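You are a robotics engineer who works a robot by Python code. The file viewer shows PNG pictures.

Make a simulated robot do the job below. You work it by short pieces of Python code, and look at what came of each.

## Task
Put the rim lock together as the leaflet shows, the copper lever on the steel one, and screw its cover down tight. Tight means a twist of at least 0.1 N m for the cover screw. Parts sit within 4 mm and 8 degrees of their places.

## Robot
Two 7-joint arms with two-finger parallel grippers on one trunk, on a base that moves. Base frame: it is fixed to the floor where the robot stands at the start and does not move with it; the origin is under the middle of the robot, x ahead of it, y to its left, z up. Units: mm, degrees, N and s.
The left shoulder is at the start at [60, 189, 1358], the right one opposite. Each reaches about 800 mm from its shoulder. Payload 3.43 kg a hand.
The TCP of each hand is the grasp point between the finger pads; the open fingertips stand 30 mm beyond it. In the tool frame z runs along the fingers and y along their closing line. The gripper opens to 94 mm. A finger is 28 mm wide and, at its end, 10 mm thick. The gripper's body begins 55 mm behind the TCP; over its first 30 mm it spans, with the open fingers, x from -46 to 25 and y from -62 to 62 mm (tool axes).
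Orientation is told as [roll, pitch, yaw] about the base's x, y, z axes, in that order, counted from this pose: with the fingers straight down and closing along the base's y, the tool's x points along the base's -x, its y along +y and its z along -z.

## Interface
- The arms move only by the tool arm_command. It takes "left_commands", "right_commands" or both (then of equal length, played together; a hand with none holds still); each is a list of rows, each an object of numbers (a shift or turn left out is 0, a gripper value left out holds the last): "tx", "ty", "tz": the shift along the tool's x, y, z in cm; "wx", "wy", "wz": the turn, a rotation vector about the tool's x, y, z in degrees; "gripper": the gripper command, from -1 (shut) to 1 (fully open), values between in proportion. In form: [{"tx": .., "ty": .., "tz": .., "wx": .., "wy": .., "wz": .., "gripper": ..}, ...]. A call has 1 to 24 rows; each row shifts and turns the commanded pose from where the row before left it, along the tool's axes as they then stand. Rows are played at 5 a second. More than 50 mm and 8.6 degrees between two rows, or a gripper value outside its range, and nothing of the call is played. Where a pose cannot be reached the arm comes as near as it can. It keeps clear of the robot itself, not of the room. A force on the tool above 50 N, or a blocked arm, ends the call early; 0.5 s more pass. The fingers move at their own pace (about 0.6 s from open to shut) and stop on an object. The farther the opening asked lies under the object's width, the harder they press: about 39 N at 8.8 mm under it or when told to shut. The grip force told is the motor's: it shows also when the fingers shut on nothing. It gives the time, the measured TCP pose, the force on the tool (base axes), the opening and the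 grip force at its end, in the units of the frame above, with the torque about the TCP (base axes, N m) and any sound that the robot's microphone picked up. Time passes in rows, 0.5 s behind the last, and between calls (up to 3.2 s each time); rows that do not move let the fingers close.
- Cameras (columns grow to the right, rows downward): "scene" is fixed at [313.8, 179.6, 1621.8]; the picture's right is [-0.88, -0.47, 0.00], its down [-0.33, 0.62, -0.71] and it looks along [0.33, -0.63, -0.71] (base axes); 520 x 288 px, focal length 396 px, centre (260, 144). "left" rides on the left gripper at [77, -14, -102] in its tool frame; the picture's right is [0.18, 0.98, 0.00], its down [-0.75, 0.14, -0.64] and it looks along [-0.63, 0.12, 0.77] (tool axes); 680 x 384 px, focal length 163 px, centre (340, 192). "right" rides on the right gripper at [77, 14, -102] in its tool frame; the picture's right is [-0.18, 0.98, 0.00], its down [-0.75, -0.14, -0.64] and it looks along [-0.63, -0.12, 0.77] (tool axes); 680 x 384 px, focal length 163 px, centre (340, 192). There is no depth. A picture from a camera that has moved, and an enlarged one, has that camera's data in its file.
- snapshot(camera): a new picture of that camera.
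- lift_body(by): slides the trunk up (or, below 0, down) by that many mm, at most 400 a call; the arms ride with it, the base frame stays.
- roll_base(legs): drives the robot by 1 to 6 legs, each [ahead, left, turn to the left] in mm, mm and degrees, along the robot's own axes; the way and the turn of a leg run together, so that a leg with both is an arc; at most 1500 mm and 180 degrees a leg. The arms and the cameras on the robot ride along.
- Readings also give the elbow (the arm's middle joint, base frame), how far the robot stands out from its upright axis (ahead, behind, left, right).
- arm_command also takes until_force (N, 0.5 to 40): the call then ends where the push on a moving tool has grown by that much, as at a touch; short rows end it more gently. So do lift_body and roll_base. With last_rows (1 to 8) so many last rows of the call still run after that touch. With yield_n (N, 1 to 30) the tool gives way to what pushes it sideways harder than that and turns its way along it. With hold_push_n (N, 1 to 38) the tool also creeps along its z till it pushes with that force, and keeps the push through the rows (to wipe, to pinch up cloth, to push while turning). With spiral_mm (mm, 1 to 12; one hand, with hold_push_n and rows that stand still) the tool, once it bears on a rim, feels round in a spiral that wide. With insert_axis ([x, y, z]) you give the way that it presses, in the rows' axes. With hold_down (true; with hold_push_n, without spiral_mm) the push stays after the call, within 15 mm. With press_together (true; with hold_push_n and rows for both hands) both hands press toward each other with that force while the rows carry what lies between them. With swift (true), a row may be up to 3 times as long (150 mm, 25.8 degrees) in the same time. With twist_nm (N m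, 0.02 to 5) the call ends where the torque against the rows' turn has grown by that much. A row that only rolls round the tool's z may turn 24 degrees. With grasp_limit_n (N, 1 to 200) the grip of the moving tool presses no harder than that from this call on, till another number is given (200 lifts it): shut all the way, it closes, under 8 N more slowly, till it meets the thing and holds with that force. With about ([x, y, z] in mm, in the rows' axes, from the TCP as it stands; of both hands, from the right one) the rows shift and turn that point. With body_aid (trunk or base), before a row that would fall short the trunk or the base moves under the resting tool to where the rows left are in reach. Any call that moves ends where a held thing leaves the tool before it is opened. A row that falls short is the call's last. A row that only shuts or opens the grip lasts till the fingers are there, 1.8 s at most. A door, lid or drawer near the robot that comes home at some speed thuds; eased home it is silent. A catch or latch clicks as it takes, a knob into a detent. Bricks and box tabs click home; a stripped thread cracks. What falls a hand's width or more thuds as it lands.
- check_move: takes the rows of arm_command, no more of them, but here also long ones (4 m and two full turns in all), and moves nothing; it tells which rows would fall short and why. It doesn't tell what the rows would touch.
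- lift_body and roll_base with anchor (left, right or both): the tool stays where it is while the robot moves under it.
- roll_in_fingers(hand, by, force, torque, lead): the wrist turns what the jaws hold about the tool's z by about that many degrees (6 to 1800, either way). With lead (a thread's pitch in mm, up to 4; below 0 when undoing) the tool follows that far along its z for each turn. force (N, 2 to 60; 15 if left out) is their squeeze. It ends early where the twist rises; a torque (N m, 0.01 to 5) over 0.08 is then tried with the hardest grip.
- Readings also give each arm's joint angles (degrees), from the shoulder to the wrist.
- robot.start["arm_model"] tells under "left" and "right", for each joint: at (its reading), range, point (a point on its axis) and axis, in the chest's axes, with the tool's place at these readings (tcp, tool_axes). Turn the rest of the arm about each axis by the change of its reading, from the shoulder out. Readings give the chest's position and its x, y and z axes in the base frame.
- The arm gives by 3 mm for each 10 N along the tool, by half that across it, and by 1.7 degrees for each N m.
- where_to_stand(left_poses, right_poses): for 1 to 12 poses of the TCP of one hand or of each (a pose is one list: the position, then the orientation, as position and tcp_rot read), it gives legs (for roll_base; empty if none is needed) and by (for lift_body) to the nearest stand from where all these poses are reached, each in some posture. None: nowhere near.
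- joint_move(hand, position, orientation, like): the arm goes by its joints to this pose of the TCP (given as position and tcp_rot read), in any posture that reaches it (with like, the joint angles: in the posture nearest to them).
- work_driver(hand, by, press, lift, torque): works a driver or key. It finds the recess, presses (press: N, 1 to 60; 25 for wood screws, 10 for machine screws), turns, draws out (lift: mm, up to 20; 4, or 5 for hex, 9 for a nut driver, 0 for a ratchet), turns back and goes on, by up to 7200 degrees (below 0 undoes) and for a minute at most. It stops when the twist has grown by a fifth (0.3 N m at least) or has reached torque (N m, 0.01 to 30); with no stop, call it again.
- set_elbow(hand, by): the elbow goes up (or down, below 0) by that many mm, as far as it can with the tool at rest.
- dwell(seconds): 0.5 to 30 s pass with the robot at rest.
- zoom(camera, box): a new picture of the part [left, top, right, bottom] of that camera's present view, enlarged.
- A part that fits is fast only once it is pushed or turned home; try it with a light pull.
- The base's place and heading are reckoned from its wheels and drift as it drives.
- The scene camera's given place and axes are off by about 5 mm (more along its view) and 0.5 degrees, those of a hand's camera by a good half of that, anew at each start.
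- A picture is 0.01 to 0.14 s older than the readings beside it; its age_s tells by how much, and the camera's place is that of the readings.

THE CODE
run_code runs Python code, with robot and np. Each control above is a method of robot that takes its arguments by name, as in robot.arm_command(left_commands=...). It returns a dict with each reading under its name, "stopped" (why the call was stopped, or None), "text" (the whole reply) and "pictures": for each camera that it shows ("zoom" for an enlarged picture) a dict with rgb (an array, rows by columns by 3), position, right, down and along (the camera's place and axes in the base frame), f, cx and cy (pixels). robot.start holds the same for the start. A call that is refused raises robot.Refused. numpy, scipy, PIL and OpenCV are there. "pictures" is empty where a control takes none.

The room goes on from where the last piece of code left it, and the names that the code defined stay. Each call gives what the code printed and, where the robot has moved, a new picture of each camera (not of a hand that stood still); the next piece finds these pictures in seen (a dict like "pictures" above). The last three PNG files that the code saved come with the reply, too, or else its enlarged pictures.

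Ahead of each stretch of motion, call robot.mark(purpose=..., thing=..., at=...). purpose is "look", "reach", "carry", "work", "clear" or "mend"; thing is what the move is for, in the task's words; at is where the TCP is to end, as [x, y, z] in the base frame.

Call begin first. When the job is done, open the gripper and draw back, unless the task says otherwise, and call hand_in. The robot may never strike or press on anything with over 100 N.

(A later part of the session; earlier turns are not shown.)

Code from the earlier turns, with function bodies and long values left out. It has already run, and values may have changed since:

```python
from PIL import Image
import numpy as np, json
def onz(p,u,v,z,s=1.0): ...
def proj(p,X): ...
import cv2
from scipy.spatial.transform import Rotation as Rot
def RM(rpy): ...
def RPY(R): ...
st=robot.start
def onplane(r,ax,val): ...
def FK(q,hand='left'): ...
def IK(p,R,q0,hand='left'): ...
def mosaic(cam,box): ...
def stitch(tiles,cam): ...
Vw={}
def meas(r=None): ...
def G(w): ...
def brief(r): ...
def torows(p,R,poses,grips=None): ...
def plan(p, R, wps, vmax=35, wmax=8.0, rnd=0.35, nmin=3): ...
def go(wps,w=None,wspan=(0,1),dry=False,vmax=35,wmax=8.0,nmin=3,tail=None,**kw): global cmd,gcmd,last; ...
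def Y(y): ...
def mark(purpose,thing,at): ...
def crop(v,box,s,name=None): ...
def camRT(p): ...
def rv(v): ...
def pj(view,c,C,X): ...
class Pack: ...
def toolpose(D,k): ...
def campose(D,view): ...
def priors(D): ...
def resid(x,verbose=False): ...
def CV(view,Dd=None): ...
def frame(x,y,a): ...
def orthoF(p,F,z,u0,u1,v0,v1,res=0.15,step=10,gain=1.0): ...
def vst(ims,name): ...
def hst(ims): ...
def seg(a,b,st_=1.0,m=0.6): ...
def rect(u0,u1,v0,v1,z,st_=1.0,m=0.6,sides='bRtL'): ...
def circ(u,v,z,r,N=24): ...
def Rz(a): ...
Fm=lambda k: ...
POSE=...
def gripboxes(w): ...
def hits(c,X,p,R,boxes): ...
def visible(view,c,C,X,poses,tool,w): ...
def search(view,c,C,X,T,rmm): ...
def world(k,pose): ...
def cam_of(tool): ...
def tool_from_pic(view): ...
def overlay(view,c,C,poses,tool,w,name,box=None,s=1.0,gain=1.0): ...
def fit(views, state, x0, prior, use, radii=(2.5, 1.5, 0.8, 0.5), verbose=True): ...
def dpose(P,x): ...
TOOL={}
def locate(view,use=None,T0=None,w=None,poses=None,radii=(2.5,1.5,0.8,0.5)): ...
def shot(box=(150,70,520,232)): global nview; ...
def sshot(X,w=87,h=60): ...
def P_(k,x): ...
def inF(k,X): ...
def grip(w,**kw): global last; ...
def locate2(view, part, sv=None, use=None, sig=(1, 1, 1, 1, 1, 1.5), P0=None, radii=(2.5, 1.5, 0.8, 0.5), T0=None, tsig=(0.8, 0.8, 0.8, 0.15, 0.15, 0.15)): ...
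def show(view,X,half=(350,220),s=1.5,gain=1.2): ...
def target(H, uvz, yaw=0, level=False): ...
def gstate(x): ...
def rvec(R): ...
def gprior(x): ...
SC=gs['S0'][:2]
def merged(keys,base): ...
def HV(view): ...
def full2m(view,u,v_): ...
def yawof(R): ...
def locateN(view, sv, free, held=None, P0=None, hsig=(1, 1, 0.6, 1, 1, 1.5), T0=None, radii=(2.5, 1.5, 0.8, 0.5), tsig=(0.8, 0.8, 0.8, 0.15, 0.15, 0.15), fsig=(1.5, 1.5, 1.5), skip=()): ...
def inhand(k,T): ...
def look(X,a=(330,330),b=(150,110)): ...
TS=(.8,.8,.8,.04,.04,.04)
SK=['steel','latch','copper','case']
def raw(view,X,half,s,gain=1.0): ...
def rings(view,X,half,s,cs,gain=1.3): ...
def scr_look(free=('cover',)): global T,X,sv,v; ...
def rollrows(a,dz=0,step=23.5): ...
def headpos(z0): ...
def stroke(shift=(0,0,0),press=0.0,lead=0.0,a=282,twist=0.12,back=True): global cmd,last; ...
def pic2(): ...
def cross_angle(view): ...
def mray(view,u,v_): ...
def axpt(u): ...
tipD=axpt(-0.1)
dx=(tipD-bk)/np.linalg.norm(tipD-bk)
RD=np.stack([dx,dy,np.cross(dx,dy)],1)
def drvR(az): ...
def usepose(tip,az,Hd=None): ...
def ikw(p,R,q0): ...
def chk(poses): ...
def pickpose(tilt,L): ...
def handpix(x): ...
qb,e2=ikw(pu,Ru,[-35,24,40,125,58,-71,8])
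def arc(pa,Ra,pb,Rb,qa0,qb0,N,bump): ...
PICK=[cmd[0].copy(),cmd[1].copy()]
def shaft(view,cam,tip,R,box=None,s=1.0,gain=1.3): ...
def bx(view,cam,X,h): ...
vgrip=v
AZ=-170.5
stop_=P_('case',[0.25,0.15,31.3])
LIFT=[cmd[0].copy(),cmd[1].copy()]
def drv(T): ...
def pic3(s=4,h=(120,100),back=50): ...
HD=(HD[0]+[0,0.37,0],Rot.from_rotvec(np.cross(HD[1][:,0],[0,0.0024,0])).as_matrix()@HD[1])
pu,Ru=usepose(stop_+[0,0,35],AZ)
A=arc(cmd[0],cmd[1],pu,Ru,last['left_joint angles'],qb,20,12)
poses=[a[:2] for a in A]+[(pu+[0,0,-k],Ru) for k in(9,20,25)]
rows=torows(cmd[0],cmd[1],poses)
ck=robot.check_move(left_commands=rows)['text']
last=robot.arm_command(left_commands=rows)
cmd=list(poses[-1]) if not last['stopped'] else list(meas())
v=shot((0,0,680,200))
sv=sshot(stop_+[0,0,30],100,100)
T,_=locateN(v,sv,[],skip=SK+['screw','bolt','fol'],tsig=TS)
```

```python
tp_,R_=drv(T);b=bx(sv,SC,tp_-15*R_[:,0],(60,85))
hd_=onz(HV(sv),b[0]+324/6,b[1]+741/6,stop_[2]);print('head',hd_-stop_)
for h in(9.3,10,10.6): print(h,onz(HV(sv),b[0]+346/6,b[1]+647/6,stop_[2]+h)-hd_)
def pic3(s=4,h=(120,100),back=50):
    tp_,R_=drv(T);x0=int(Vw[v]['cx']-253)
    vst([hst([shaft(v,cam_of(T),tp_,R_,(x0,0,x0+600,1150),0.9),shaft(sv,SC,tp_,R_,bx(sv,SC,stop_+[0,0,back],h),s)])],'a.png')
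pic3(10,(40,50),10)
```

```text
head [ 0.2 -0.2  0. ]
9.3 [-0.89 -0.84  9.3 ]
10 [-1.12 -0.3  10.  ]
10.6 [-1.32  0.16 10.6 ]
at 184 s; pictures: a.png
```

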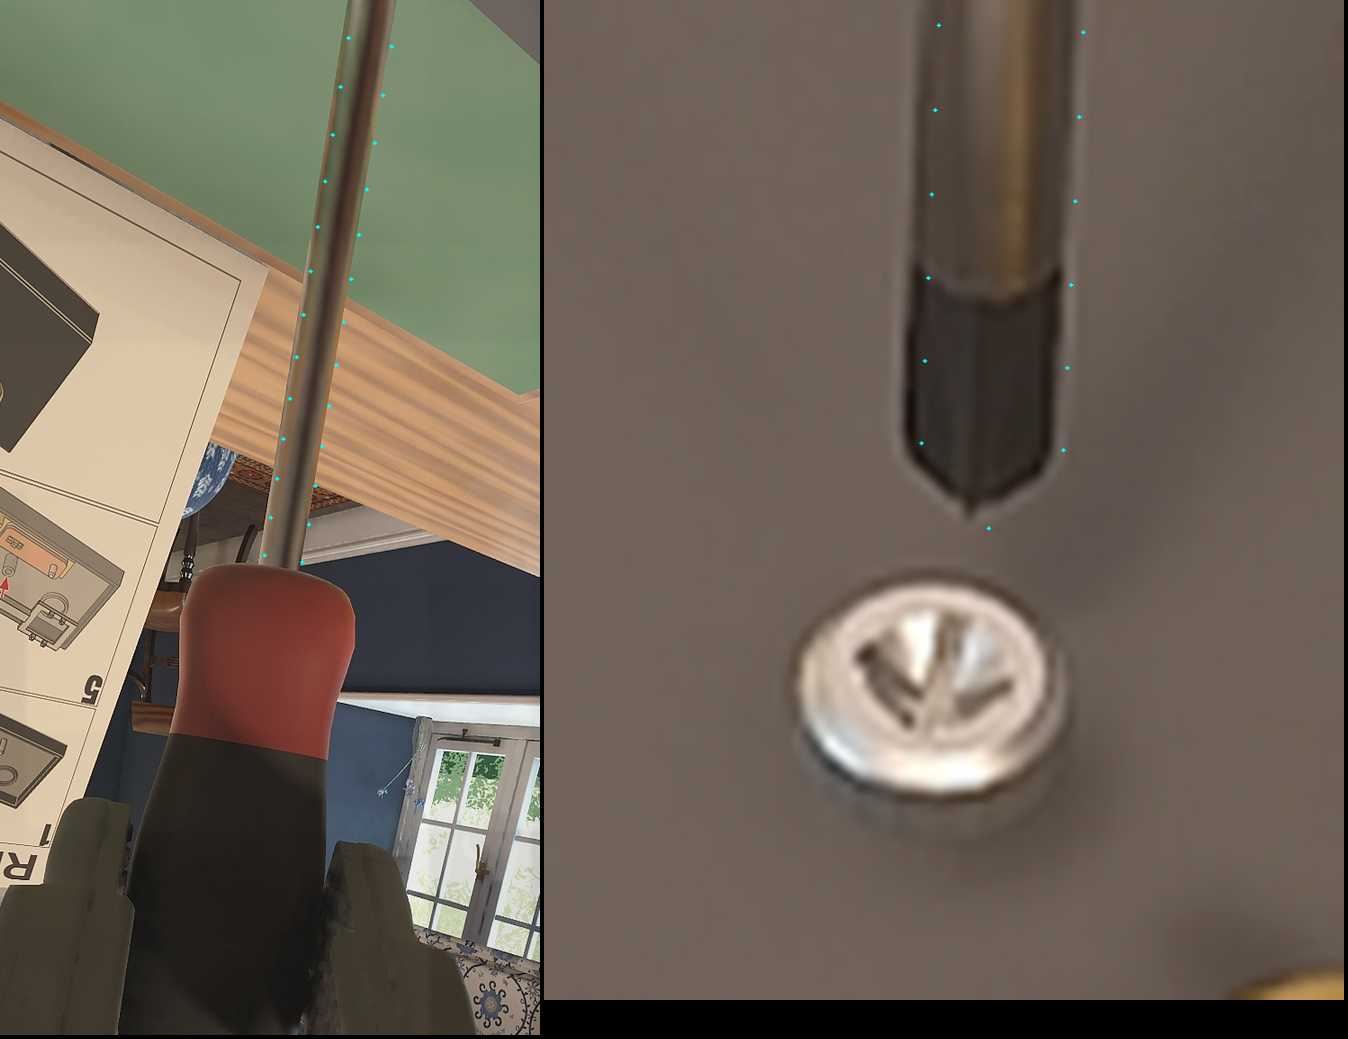

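```python
mark('work','cover screw',cmd[0]+[1.05,0.45,-12.5])
go([(cmd[0]+[1.05,0.45,-8.8],cmd[1])],vmax=4,tail=[{},{},{}])
def dlook():
    global v,sv,T
    v=shot((0,0,680,200));sv=sshot(stop_+[0,0,30],100,100)
    T,_=locateN(v,sv,[],skip=SK+['screw','bolt','fol'],tsig=TS,T0=((tool_from_pic(v)[0]+meas()[0])/2,meas()[1]))
    print('tip',drv(T)[0]-stop_,'by reading',drv(meas())[0]-stop_,'by pic',drv((tool_from_pic(v)[0],meas()[1]))[0]-stop_)
    pic3(10,(40,50),5)
dlook();base_=last
```

```text
t 185.4 stop None p [534.0, -383.3, 1056.3] rot [0.4, -66.6, 8.9] F [0.3, 0.4, -0.3] M [0.0, 0.0, 0.0] w 32.4 gf 38.9 q [-34.7, 26.8, 28.8, 134.3, 56.9, -71.9, 9.0] chest [105.6, -416.3, 1208.7]
   extra {'left_mean force': [0.06, 0.01, -0.82], 'right_mean force': [-0.21, -0.09, 0.25], "left joints allow a turn about the tool's z of": [180.0, -180.0]}
   rows 8 cmd [ 533.67 -383.42 1056.79] [  0.4  -66.84   9.36] meas-cmd [ 0.33  0.12 -0.49]
   fit: L53/mat n138 0.13 L53/cover n44 0.19
   tool [ 531.85 -383.27 1056.26] [  0.45 -66.6    8.84] T-cmd [-1.82  0.15 -0.53] sd [0.18 0.19 0.14] tips in case [ -3.2    6.34 183.05]
tip [-1.4   0.39  0.6 ] by reading [0.74 0.31 0.63] by pic [0.7  0.58 2.78]
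at 185 s; pictures: scene, left, a.png
```

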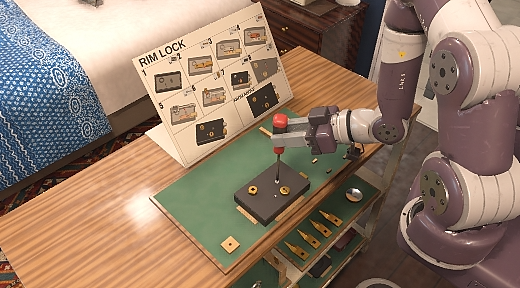

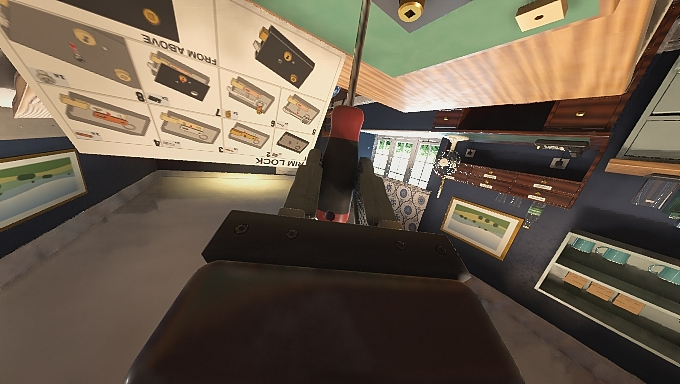

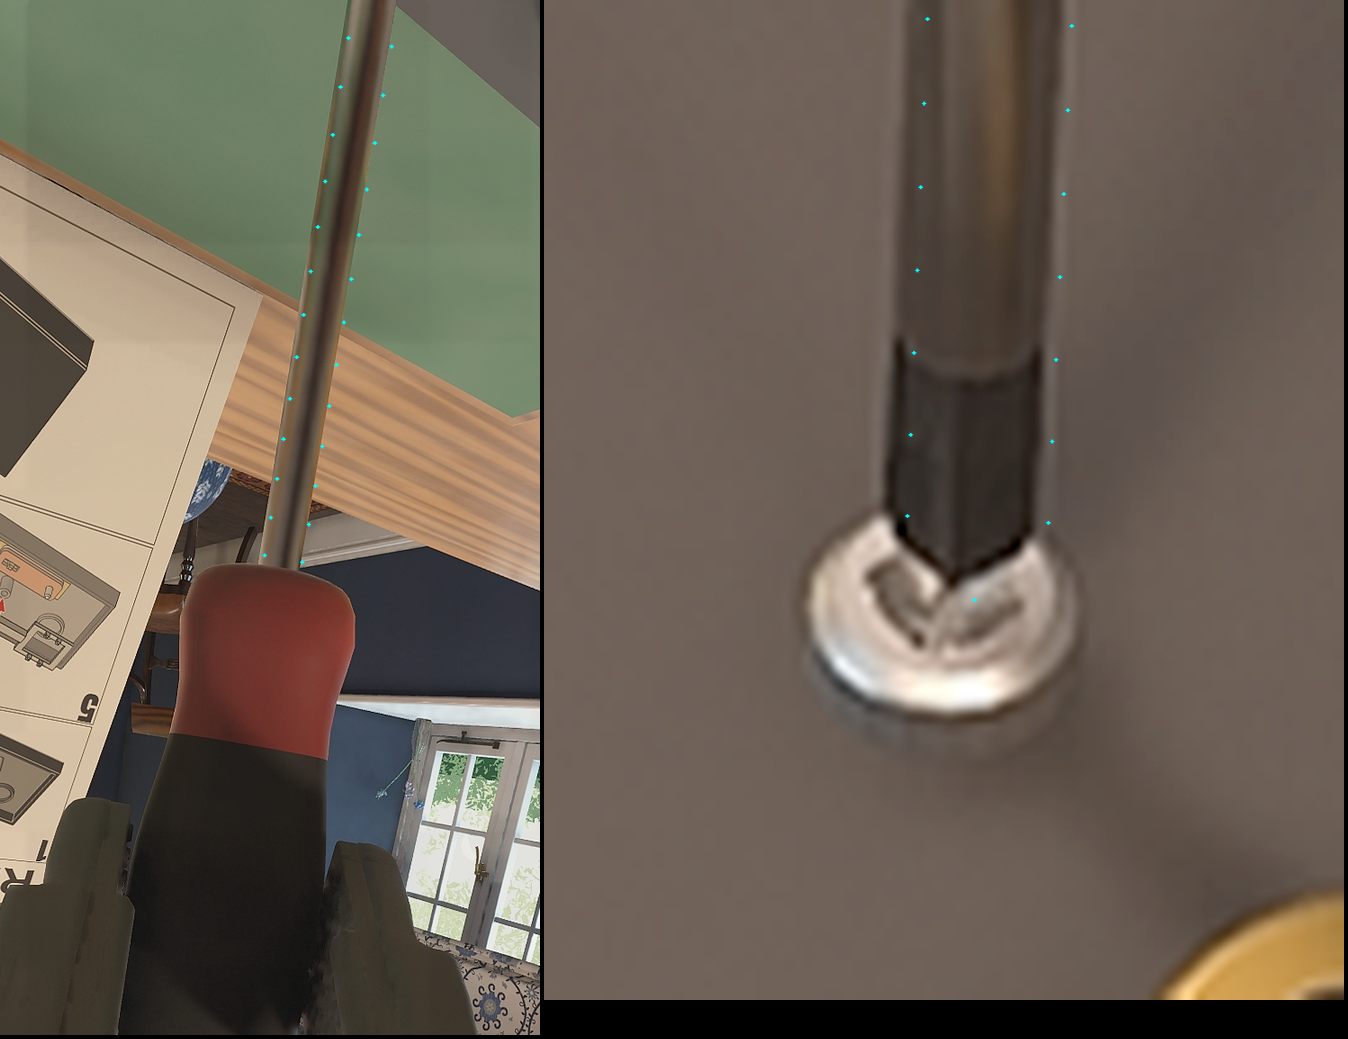

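```python
c0=[cmd[0].copy(),cmd[1].copy()];T0_=T
r=go([(cmd[0]+[0.4,0.05,-0.8],cmd[1],0.9),(cmd[0]+[0.4,0.05,-7],cmd[1],1.0)],until_force=6)
dlook();print('sunk',T[0]-T0_[0])
```

```text
t 187.5 stop stopped in row 8 (left hand): the force on the tool changed by as much as was asked; the commanded pose now lies on the row's line, as far along as the tool got p [533.8, -382.7, 1053.7] rot [0.9, -66.7, 8.5] F [-0.3, 0.5, -1.0] M [0.12, 0.06, 0.0] w 32.4 gf 39.1 q [-34.7, 27.4, 29.0, 133.8, 56.9, -72.0, 9.0] chest [105.4, -416.2, 1208.6]
   extra {"left joints allow a turn about the tool's z of": [180.0, -180.0], 'stopped in row 8 (left hand)': "the force on the tool changed by as much as was asked; the commanded pose now lies on the row's line, as far along as the tool got"}
   fit: L54/mat n141 0.17 L54/cover n43 0.16
   tool [ 532.6  -383.4  1053.02] [  0.96 -66.63   8.42] T-cmd [-1.2  -0.7  -0.68] sd [0.18 0.2  0.15] tips in case [ -3.37   7.07 179.82]
tip [-0.66  0.87 -2.63] by reading [ 0.73  1.53 -1.93] by pic [ 0.72 -0.15 -1.97]
sunk [ 0.75 -0.13 -3.24]
at 187 s; pictures: scene, a.png
```

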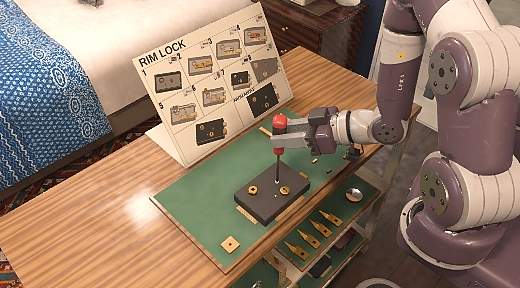

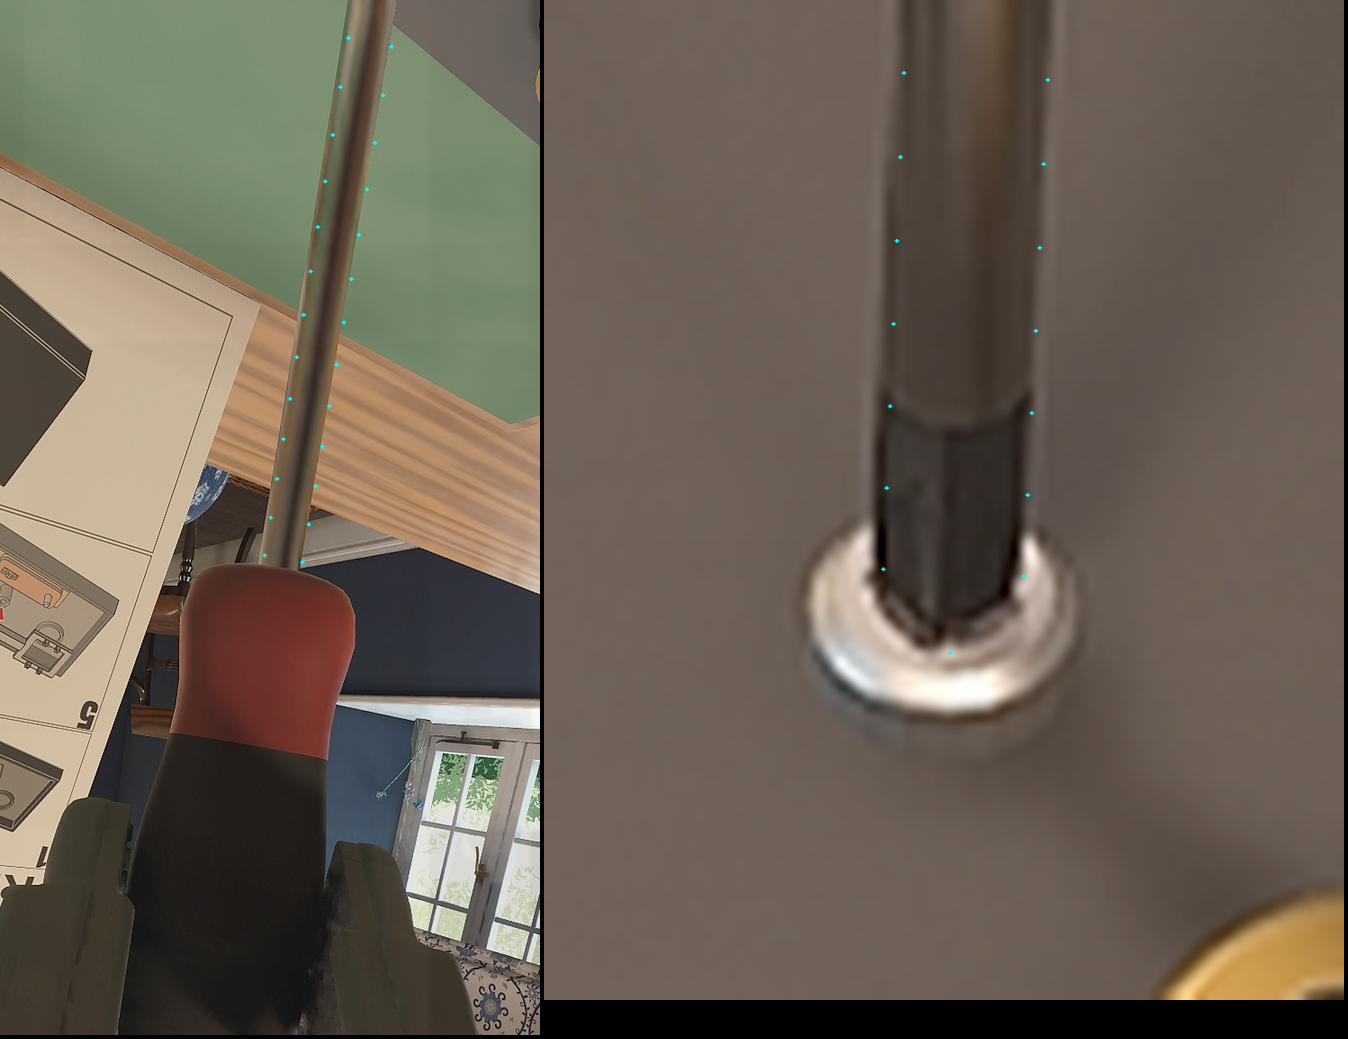

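```python
cmd=[T[0].copy(),c0[1]]
go([(cmd[0]+[0,0,-1.8],cmd[1])],vmax=1,nmin=1,tail=[{},{},{}])
dlook()
```

```text
t 188.9 stop None p [533.6, -382.3, 1053.5] rot [0.5, -66.7, 8.6] F [-1.1, 0.1, 5.9] M [0.1, 0.06, 0.01] w 32.4 gf 39.0 q [-34.5, 27.5, 29.2, 133.7, 56.6, -72.2, 9.3] chest [104.3, -417.2, 1208.6]
   extra {'left_mean force': [-1.38, 0.1, 5.64], 'right_mean force': [0.0, -0.04, 0.13], "left joints allow a turn about the tool's z of": [180.0, -180.0]}
   rows 7 cmd [ 532.6  -383.4  1051.22] [  0.4  -66.84   9.36] meas-cmd [1.   1.1  2.28]
   fit: L55/mat n141 0.08 L55/cover n44 0.29
   tool [ 531.84 -382.93 1053.22] [  0.54 -66.68   8.61] T-cmd [-0.76  0.47  2.  ] sd [0.2  0.2  0.14] tips in case [ -3.47   6.26 180.05]
tip [-1.2   0.82 -2.42] by reading [ 0.62  1.4  -2.13] by pic [ 0.58 -0.31 -2.13]
at 189 s; pictures: scene, a.png
```

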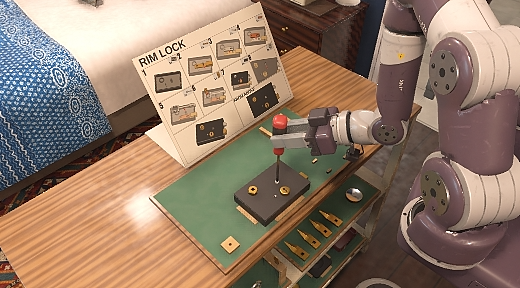

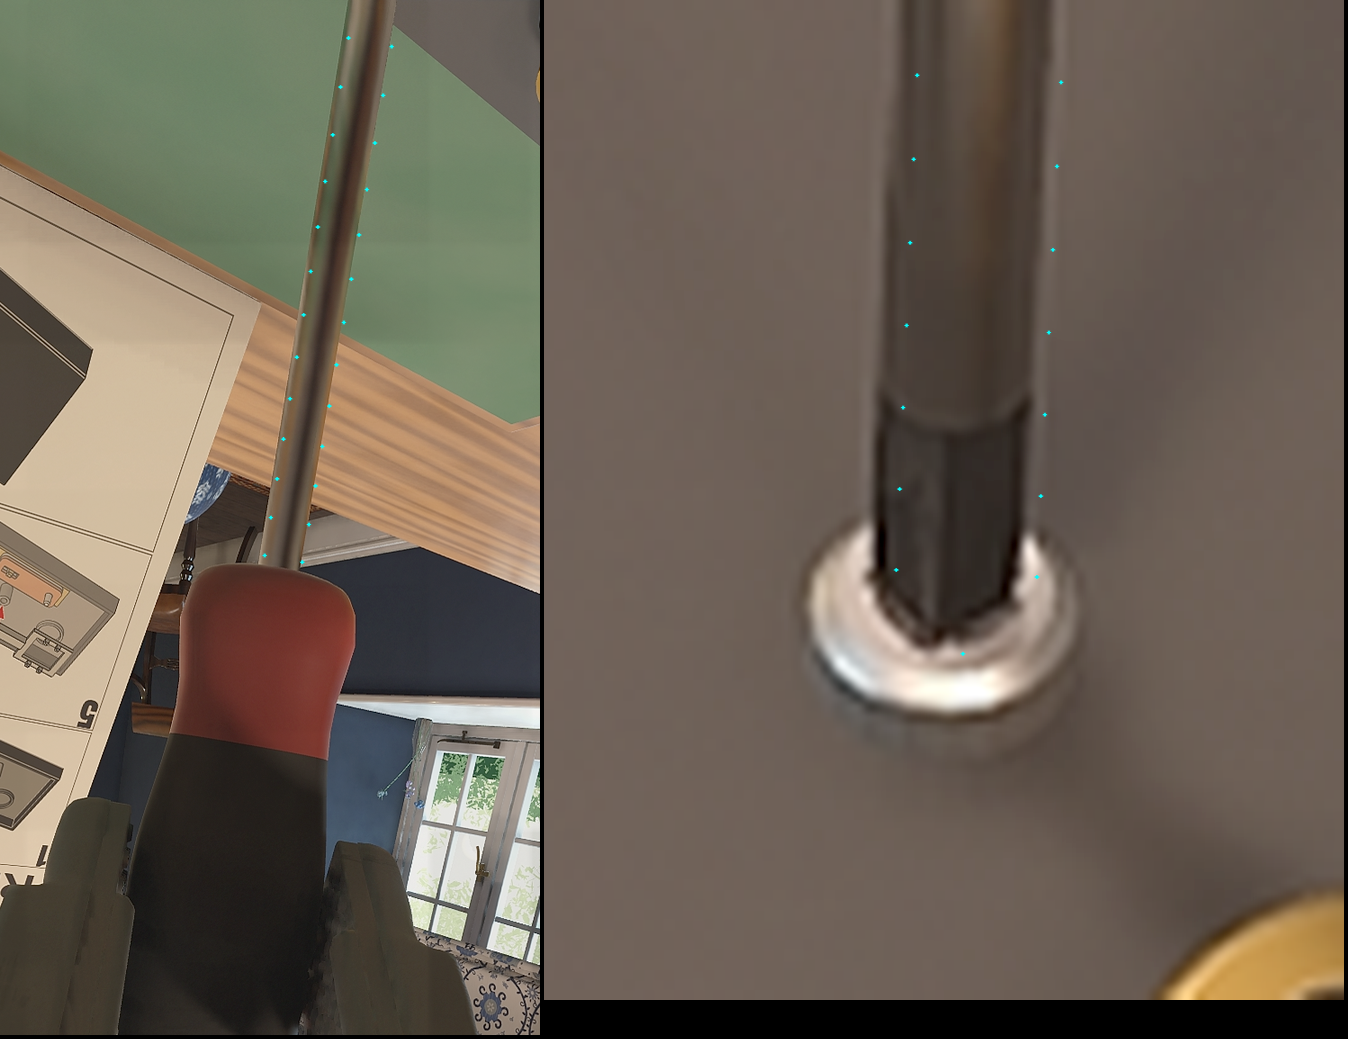

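```python
dn=cmd[1].T@np.array([0,0,-1.])
def trow(a,p=0): return dict(zip(('tx','ty','tz','wx','wy','wz'),map(float,np.r_[dn*p/10,dn*a])))
rows=[trow(0,0.7),trow(0.5,0.6)]+[trow(1.2)]*19
vb=sv
last=robot.arm_command(left_commands=rows,about=[float(x) for x in HD[0]],twist_nm=0.28);brief(last)
def axis_torque(r):
    p,R=meas(r);rr=R@HD[0]/1000;return (np.array(r['left_moment'])-np.cross(rr,r['left_force']))[2]
print('twist about the screw',axis_torque(last),'az',np.degrees(np.arctan2(*drv(meas())[1][1::-1,2])))
dlook()
```

```text
t 192.7 stop stopped in row 17 (left hand): the torque grew by the amount asked; the commanded pose is now the measured one p [531.8, -377.4, 1053.9] rot [-0.1, -67.2, -6.2] F [0.2, 0.9, 3.2] M [0.09, -0.01, 0.04] w 32.4 gf 39.2 q [-23.0, 22.9, 36.7, 137.9, 30.4, -82.0, 9.6] chest [104.5, -416.2, 1205.1]
   extra {"left joints allow a turn about the tool's z of": [180.0, -170.0], 'stopped in row 17 (left hand)': 'the torque grew by the amount asked; the commanded pose is now the measured one'}
twist about the screw 0.020886320121515364 az 173.4829676288033
   fit: L56/mat n55 0.13 L56/cover n13 0.25
   tool [ 532.18 -377.97 1052.94] [ -0.15 -67.17  -6.17] T-cmd [-0.43  5.43  1.72] sd [0.69 0.37 0.35] tips in case [ -1.28   7.61 180.  ]
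tip [ 0.67 -0.33 -2.53] by reading [ 0.39  0.29 -1.56] by pic [ 0.93 -0.29 -1.23]
at 193 s; pictures: scene, left, a.png
```

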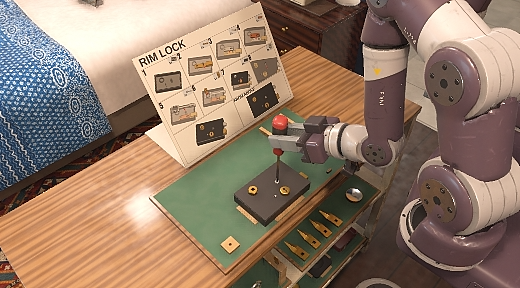

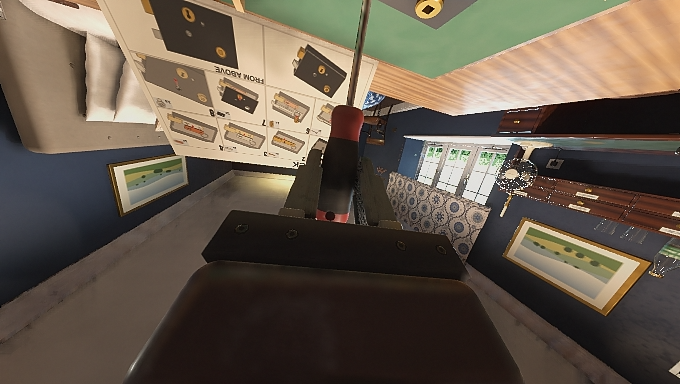

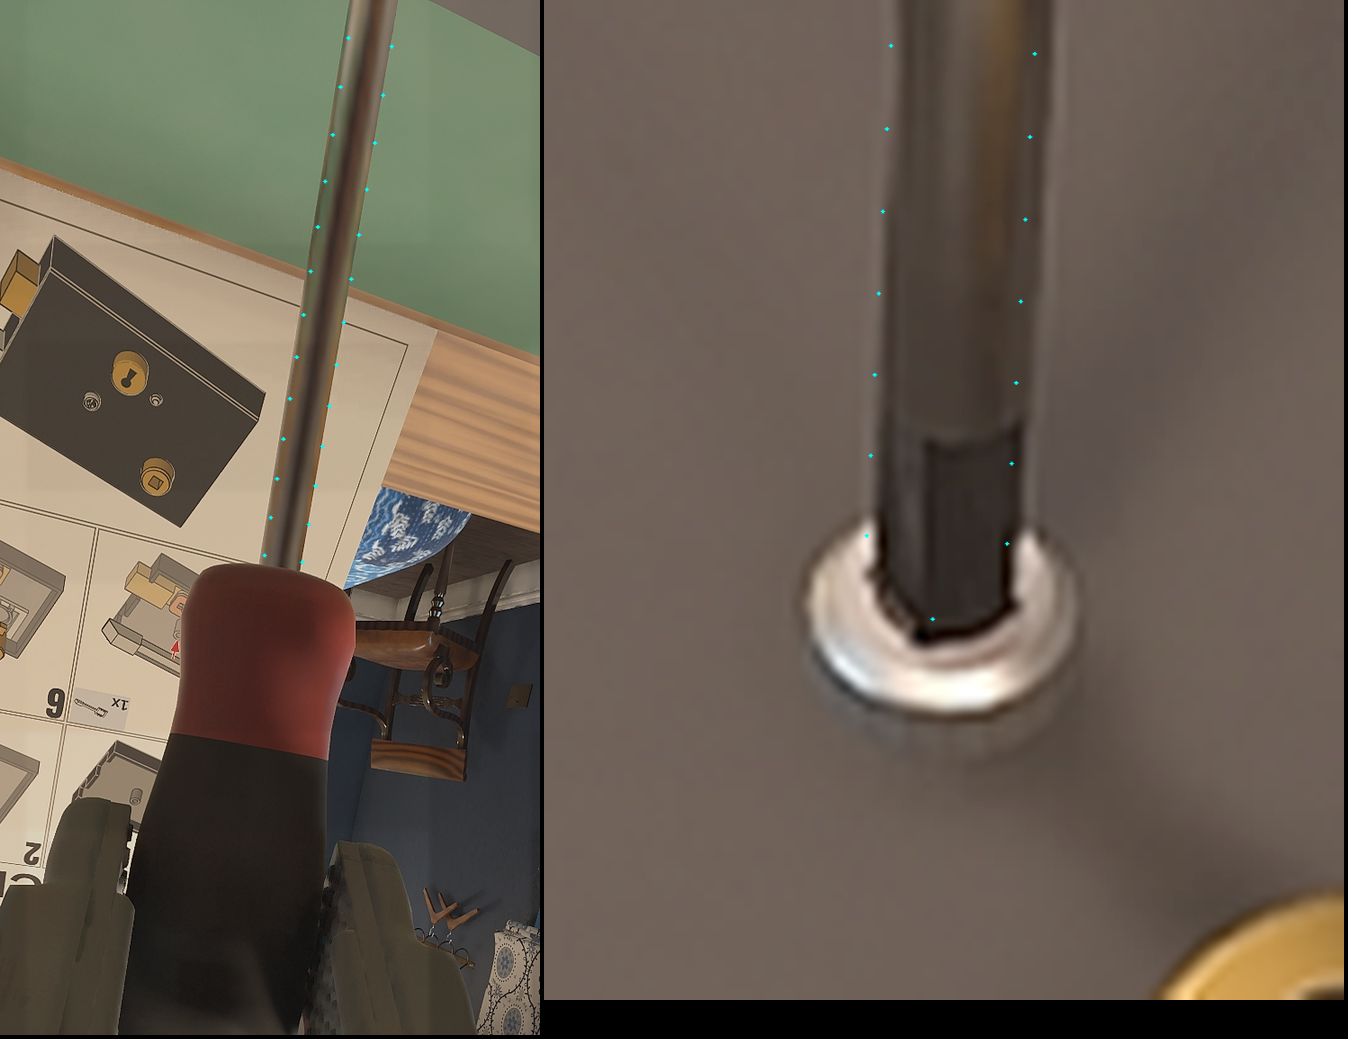

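```python
cmd=[(T[0]+meas()[0])/2,meas()[1]]
mark('clear','cover screw',cmd[0]+[0,0,38])
go([(cmd[0]+[0,0,6],cmd[1],4),(cmd[0]+[0,0,38],cmd[1],14)])
v=shot((250,0,520,200));sv=sshot(P_('case',[-20,0,25]),110,100);TOOL[sv]=tuple(cmd);TOOL[v]=tuple(cmd)
def avgshot(X,n=6):
    u=proj(st['pictures']['scene'],X);return stitch([robot.zoom(camera='scene',box=[u[0]-43.5+a,u[1]-24+b_,u[0]+43.5+a,u[1]+24+b_])['pictures']['zoom'] for a,b_ in[(0,0),(3.3,1.1),(-5.6,2.7),(7.2,-3.4),(-9.9,-5.2),(12.4,6.6)][:n]],'scene')
Vw['Sfin']=avgshot(stop_)
vst([hst([orthoF(HV(k),(hd_*[1,1,0],np.eye(3)),hd_[2],-6,6,-6,6,0.02,100) for k in('S49','S52','Sfin')])],'a.png')
```

```text
t 194.4 stop None p [534.0, -376.7, 1090.5] rot [0.1, -66.8, -6.1] F [-0.7, 0.1, -1.2] M [-0.01, 0.0, 0.01] w 32.4 gf 38.8 q [-22.8, 13.4, 31.2, 143.6, 31.0, -73.8, 4.6] chest [105.5, -415.9, 1199.9]
   extra {"left joints allow a turn about the tool's z of": [170.0, -170.0]}
   rows 6 cmd [ 531.99 -377.68 1091.42] [ -0.1 -67.2  -6.2] meas-cmd [ 2.01  0.98 -0.92]
at 194 s; pictures: scene, left, a.png
```

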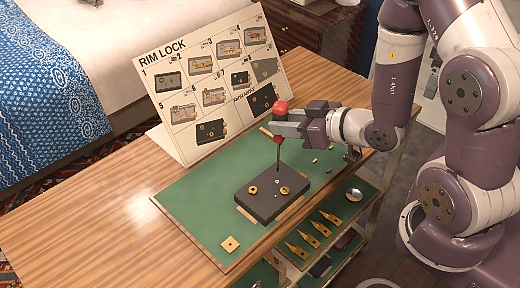

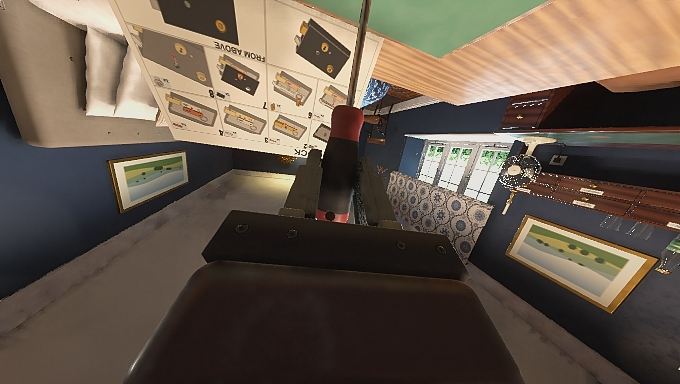

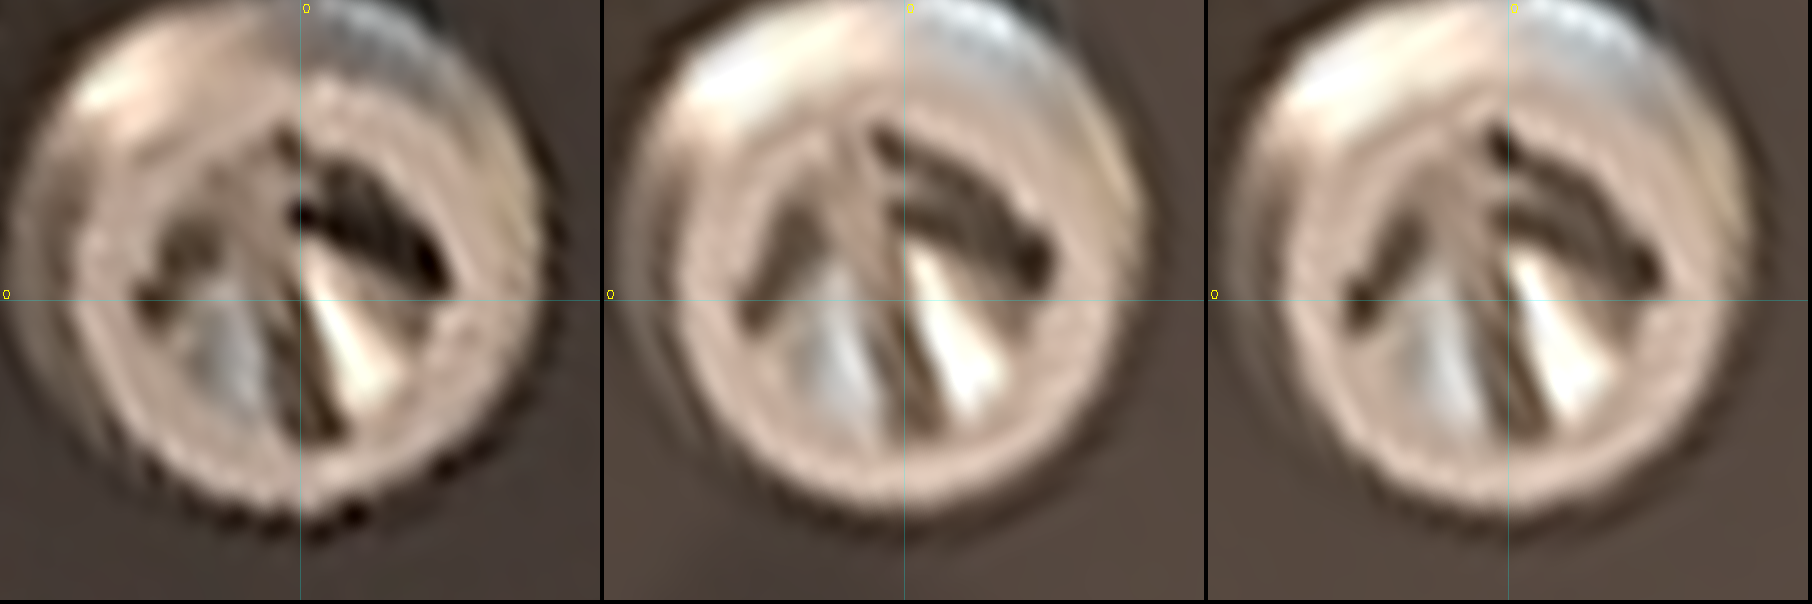

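```python
cp=np.array(last['chest position']);cR=np.array(last['chest axes']).T
A=arc(cmd[0],cmd[1],LIFT[0],LIFT[1],last['left_joint angles'],[22.8,55,10,71,22,53,49],18,10)
poses=[a[:2] for a in A]+[(LIFT[0]+[0,0,-k],LIFT[1]) for k in(10,28,46,56,59)]
rows=torows(cmd[0],cmd[1],poses)
tz_=[inF('case',p+R@HD[0]).round(0).tolist() for p,R in poses];print(tz_)
mt=max(np.linalg.norm([r_['wx'],r_['wy'],r_['wz']]) for r_ in rows)
ck=robot.check_move(left_commands=rows)['text'];print(ck,mt)
assert ck.startswith('every row is in reach') and min(t[2] for t in tz_[:18])>50 and mt<8.6
mark('carry','screwdriver',PICK[0])
last=robot.arm_command(left_commands=rows);brief(last)
cmd=list(poses[-1]) if not last['stopped'] else list(meas())
v=shot((130,0,600,235));sv=sshot(tipD-90*dx,130,110)
T,_=locateN(v,sv,['cover'],fsig=(.5,.5,.5),skip=SK+['screw','bolt','fol'],tsig=TS,T0=((tool_from_pic(v)[0]+meas()[0])/2,meas()[1]))
print('tip - home',drv(T)[0]-tipD,'tool - pick',T[0]-TOOL[vgrip][0])
tp_,R_=drv(T)
vst([hst([shaft(v,cam_of(T),tp_,R_,(1000,0,1600,1150),0.6),shaft(sv,SC,tp_,R_,bx(sv,SC,tp_-80*dx,(210,160)),2.2)])],'a.png')
```

```text
[[5.0, 6.0, 63.0], [14.0, 16.0, 56.0], [26.0, 30.0, 50.0], [37.0, 45.0, 48.0], [46.0, 60.0, 49.0], [53.0, 74.0, 52.0], [58.0, 86.0, 55.0], [61.0, 96.0, 59.0], [61.0, 104.0, 63.0], [60.0, 110.0, 66.0], [56.0, 113.0, 69.0], [51.0, 114.0, 70.0], [44.0, 112.0, 71.0], [36.0, 108.0, 72.0], [26.0, 103.0, 73.0], [16.0, 96.0, 74.0], [7.0, 90.0, 76.0], [4.0, 87.0, 77.0], [4.0, 87.0, 67.0], [4.0, 87.0, 49.0], [4.0, 87.0, 31.0], [4.0, 87.0, 21.0], [4.0, 87.0, 18.0]]
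every row is in reach 7.617390291956951
Traceback (most recent call last):
  File "code77", line 9, in <module>
    assert ck.startswith('every row is in reach') and min(t[2] for t in tz_[:18])>50 and mt<8.6
           ^^^^^^^^^^^^^^^^^^^^^^^^^^^^^^^^^^^^^^^^^^^^^^^^^^^^^^^^^^^^^^^^^^^^^^^^^^^^^^^^^^^^
AssertionError
at 194 s; pictures: scene
```

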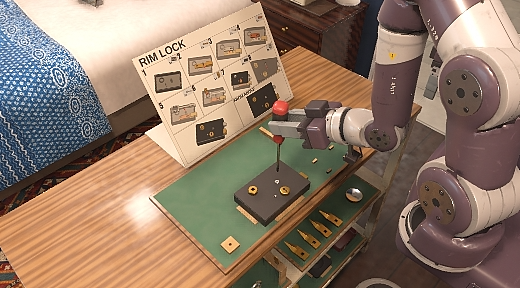

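```python
A=arc(cmd[0],cmd[1],LIFT[0],LIFT[1],last['left_joint angles'],[22.8,55,10,71,22,53,49],18,12.5)
poses=[a[:2] for a in A]+[(LIFT[0]+[0,0,-k],LIFT[1]) for k in(10,28,46,56,59)]
rows=torows(cmd[0],cmd[1],poses)
tz_=[inF('case',p+R@HD[0]).round(0).tolist() for p,R in poses]
mt=max(np.linalg.norm([r_['wx'],r_['wy'],r_['wz']]) for r_ in rows)
ck=robot.check_move(left_commands=rows)['text'];print(ck,mt,min(t[2] for t in tz_[:18]))
assert ck.startswith('every row is in reach') and min(t[2] for t in tz_[:18])>50 and mt<8.6
mark('carry','screwdriver',PICK[0])
last=robot.arm_command(left_commands=rows);brief(last)
cmd=list(poses[-1]) if not last['stopped'] else list(meas())
v=shot((130,0,600,235));sv=sshot(tipD-90*dx,130,110)
T,_=locateN(v,sv,['cover'],fsig=(.5,.5,.5),skip=SK+['screw','bolt','fol'],tsig=TS,T0=((tool_from_pic(v)[0]+meas()[0])/2,meas()[1]))
print('tip - home',drv(T)[0]-tipD,'tool - pick',T[0]-TOOL[vgrip][0])
tp_,R_=drv(T)
vst([hst([shaft(v,cam_of(T),tp_,R_,(1000,0,1600,1150),0.6),shaft(sv,SC,tp_,R_,bx(sv,SC,tp_-80*dx,(210,160)),2.2)])],'a.png')
```

```text
every row is in reach 8.017447378062421 57.0
t 199.9 stop None p [688.5, -256.7, 906.2] rot [0.4, 19.7, 70.9] F [0.9, -0.1, -0.5] M [0.02, -0.02, -0.02] w 32.7 gf 39.0 q [22.9, 61.1, 14.4, 64.9, 22.8, 51.2, 47.8] chest [106.5, -415.6, 1204.0]
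   extra {"left joints allow a turn about the tool's z of": [220.0, -120.0]}
   fit: L58/mat n69 0.28 L58/cover n115 0.46 S58/cover n180 0.24
   tool [ 688.53 -256.81  907.64] [ 0.38 19.73 70.87] T-cmd [ 2.15 -0.06 -0.  ] sd [0.09 0.11 0.08] tips in case [-148.41   92.64   18.1 ]
    cover d [ 0.05  0.05 -0.04] sd [0.07 0.08 0.06] in case [ 1.4   0.93 23.7 ] -0.65
tip - home [ 1.45  0.52 10.53] tool - pick [ 1.87  0.33 10.76]
at 200 s; pictures: scene, left, a.png
```

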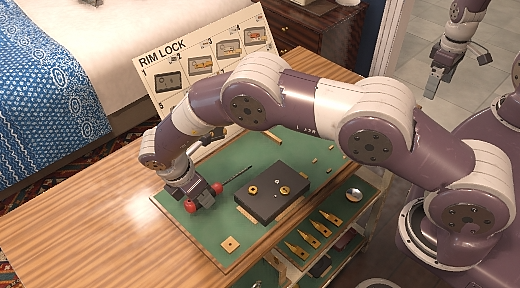

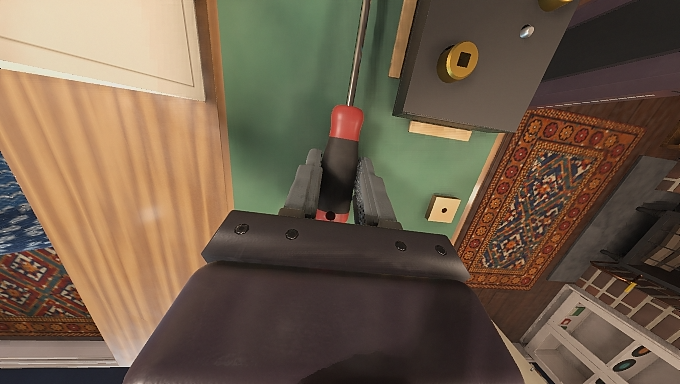

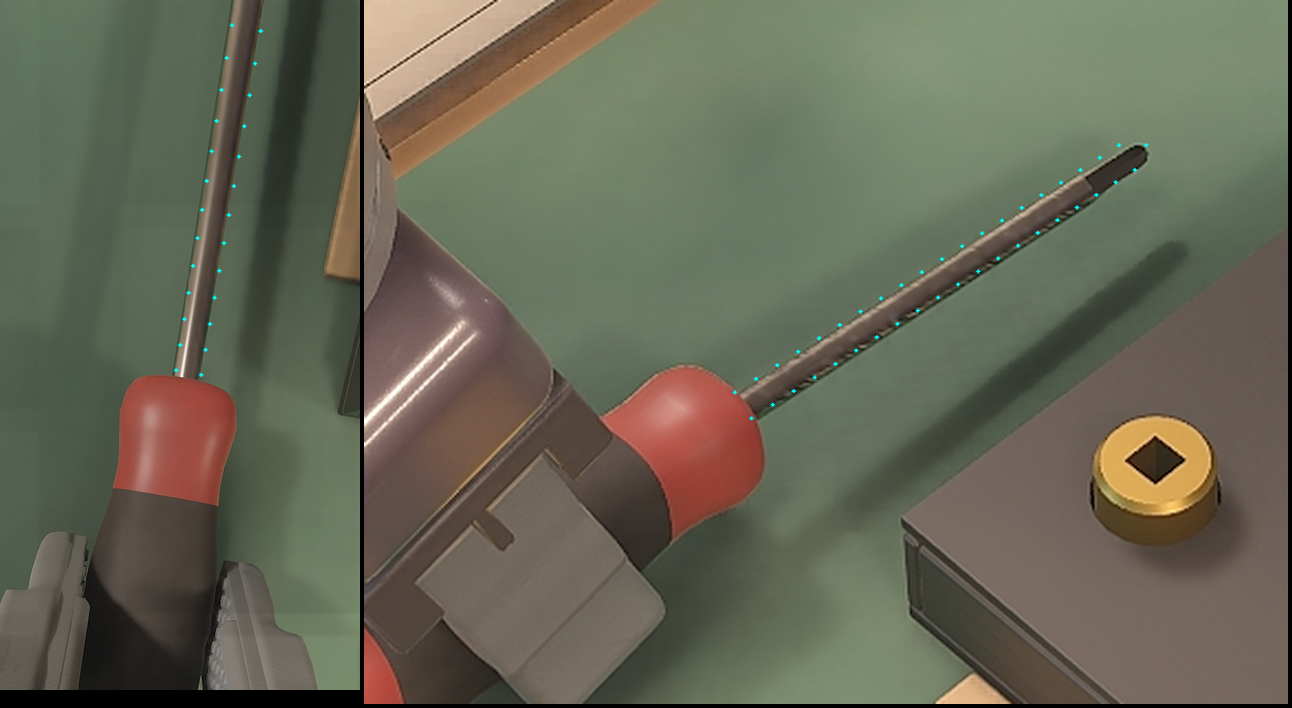

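```python
r=go([(cmd[0]+[-1,0,-10.8],cmd[1])],vmax=4,until_force=5)
endp=np.array([600,-290,1030.])
mark('clear','screwdriver',endp)
grip(46)
go([(cmd[0]+[0,0,45],cmd[1],16),(endp,Y(71),25)])
v=shot((200,0,560,235));sv='Send';Vw[sv]=mosaic('scene',[145,100,368,280])
T,_=locateN(v,sv,['cover','fol'],fsig=(.5,.5,2),skip=SK+['screw','bolt'],tsig=TS)
Image.fromarray(Vw[sv]['rgb']).save('a.png')
Vw['R3']=mosaic('right',[566,120,680,250])
vst([hst([orthoF(HV(v),POSE['case'],27.1,-110,85,-70,60,0.17,50,gain=1.3),hst([orthoF(HV(k),(hd_*[1,1,0],np.eye(3)),hd_[2],-6,6,-6,6,0.04,100) for k in('L51',v)])]),hst([Vw['R2']['rgb'][100:520,300:],Vw['R3']['rgb'][100:520,300:]])],'b.png')
```

```text
t 201.2 stop None p [687.4, -257.6, 896.2] rot [0.4, 19.7, 70.9] F [0.2, 2.4, 0.6] M [-0.03, 0.05, -0.03] w 32.7 gf 38.9 q [22.9, 62.3, 14.7, 64.3, 23.2, 50.3, 47.3] chest [106.4, -415.5, 1204.0]
   extra {"left joints allow a turn about the tool's z of": [220.0, -120.0]}
   rows 5 cmd [ 685.38 -256.74  896.84] [ 0.   20.   71.04] meas-cmd [ 2.02 -0.86 -0.64]
t 201.8 stop None p [687.1, -257.5, 894.3] rot [0.6, 20.0, 71.1] F [0.1, 0.4, 0.3] M [0.0, 0.0, 0.01] w 46.4 gf 0.0 q [22.9, 62.5, 14.8, 64.3, 23.3, 50.3, 47.4] chest [106.5, -415.6, 1204.0]
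   extra {'left_mean force': [-0.09, 0.1, 0.42], 'right_mean force': [-0.04, -0.03, 0.38], "left joints allow a turn about the tool's z of": [220.0, -120.0]}
t 204.6 stop None p [601.9, -290.7, 1029.3] rot [0.2, -0.2, 71.0] F [0.4, 0.1, 0.9] M [-0.01, 0.01, -0.03] w 46.4 gf 0.0 q [10.2, 25.9, 19.3, 100.1, -0.2, 34.8, 77.1] chest [106.0, -414.8, 1207.1]
   extra {"left joints allow a turn about the tool's z of": [250.0, -90.0]}
   rows 11 cmd [ 600. -290. 1030.] [ 0.  0. 71.] meas-cmd [ 1.9 -0.7 -0.7]
   fit: L59/mat n138 0.28 L59/cover n161 0.62 L59/fol n86 0.57 Send/cover n221 0.25 Send/fol n87 0.30
   tool [ 600.72 -291.22 1029.74] [ 0.15 -0.15 70.97] T-cmd [ 0.72 -1.22 -0.26] sd [0.11 0.12 0.1 ] tips in case [-99.36  19.66 138.44]
    cover d [ 0.01 -0.19 -0.05] sd [0.06 0.06 0.05] in case [ 1.4   0.73 23.7 ] -0.69
    fol d [-0.75  1.41  0.55] sd [0.07 0.08 0.94] in case [-61.06  20.1    4.4 ] -89.01
at 205 s; pictures: scene, left, a.png, b.png
```

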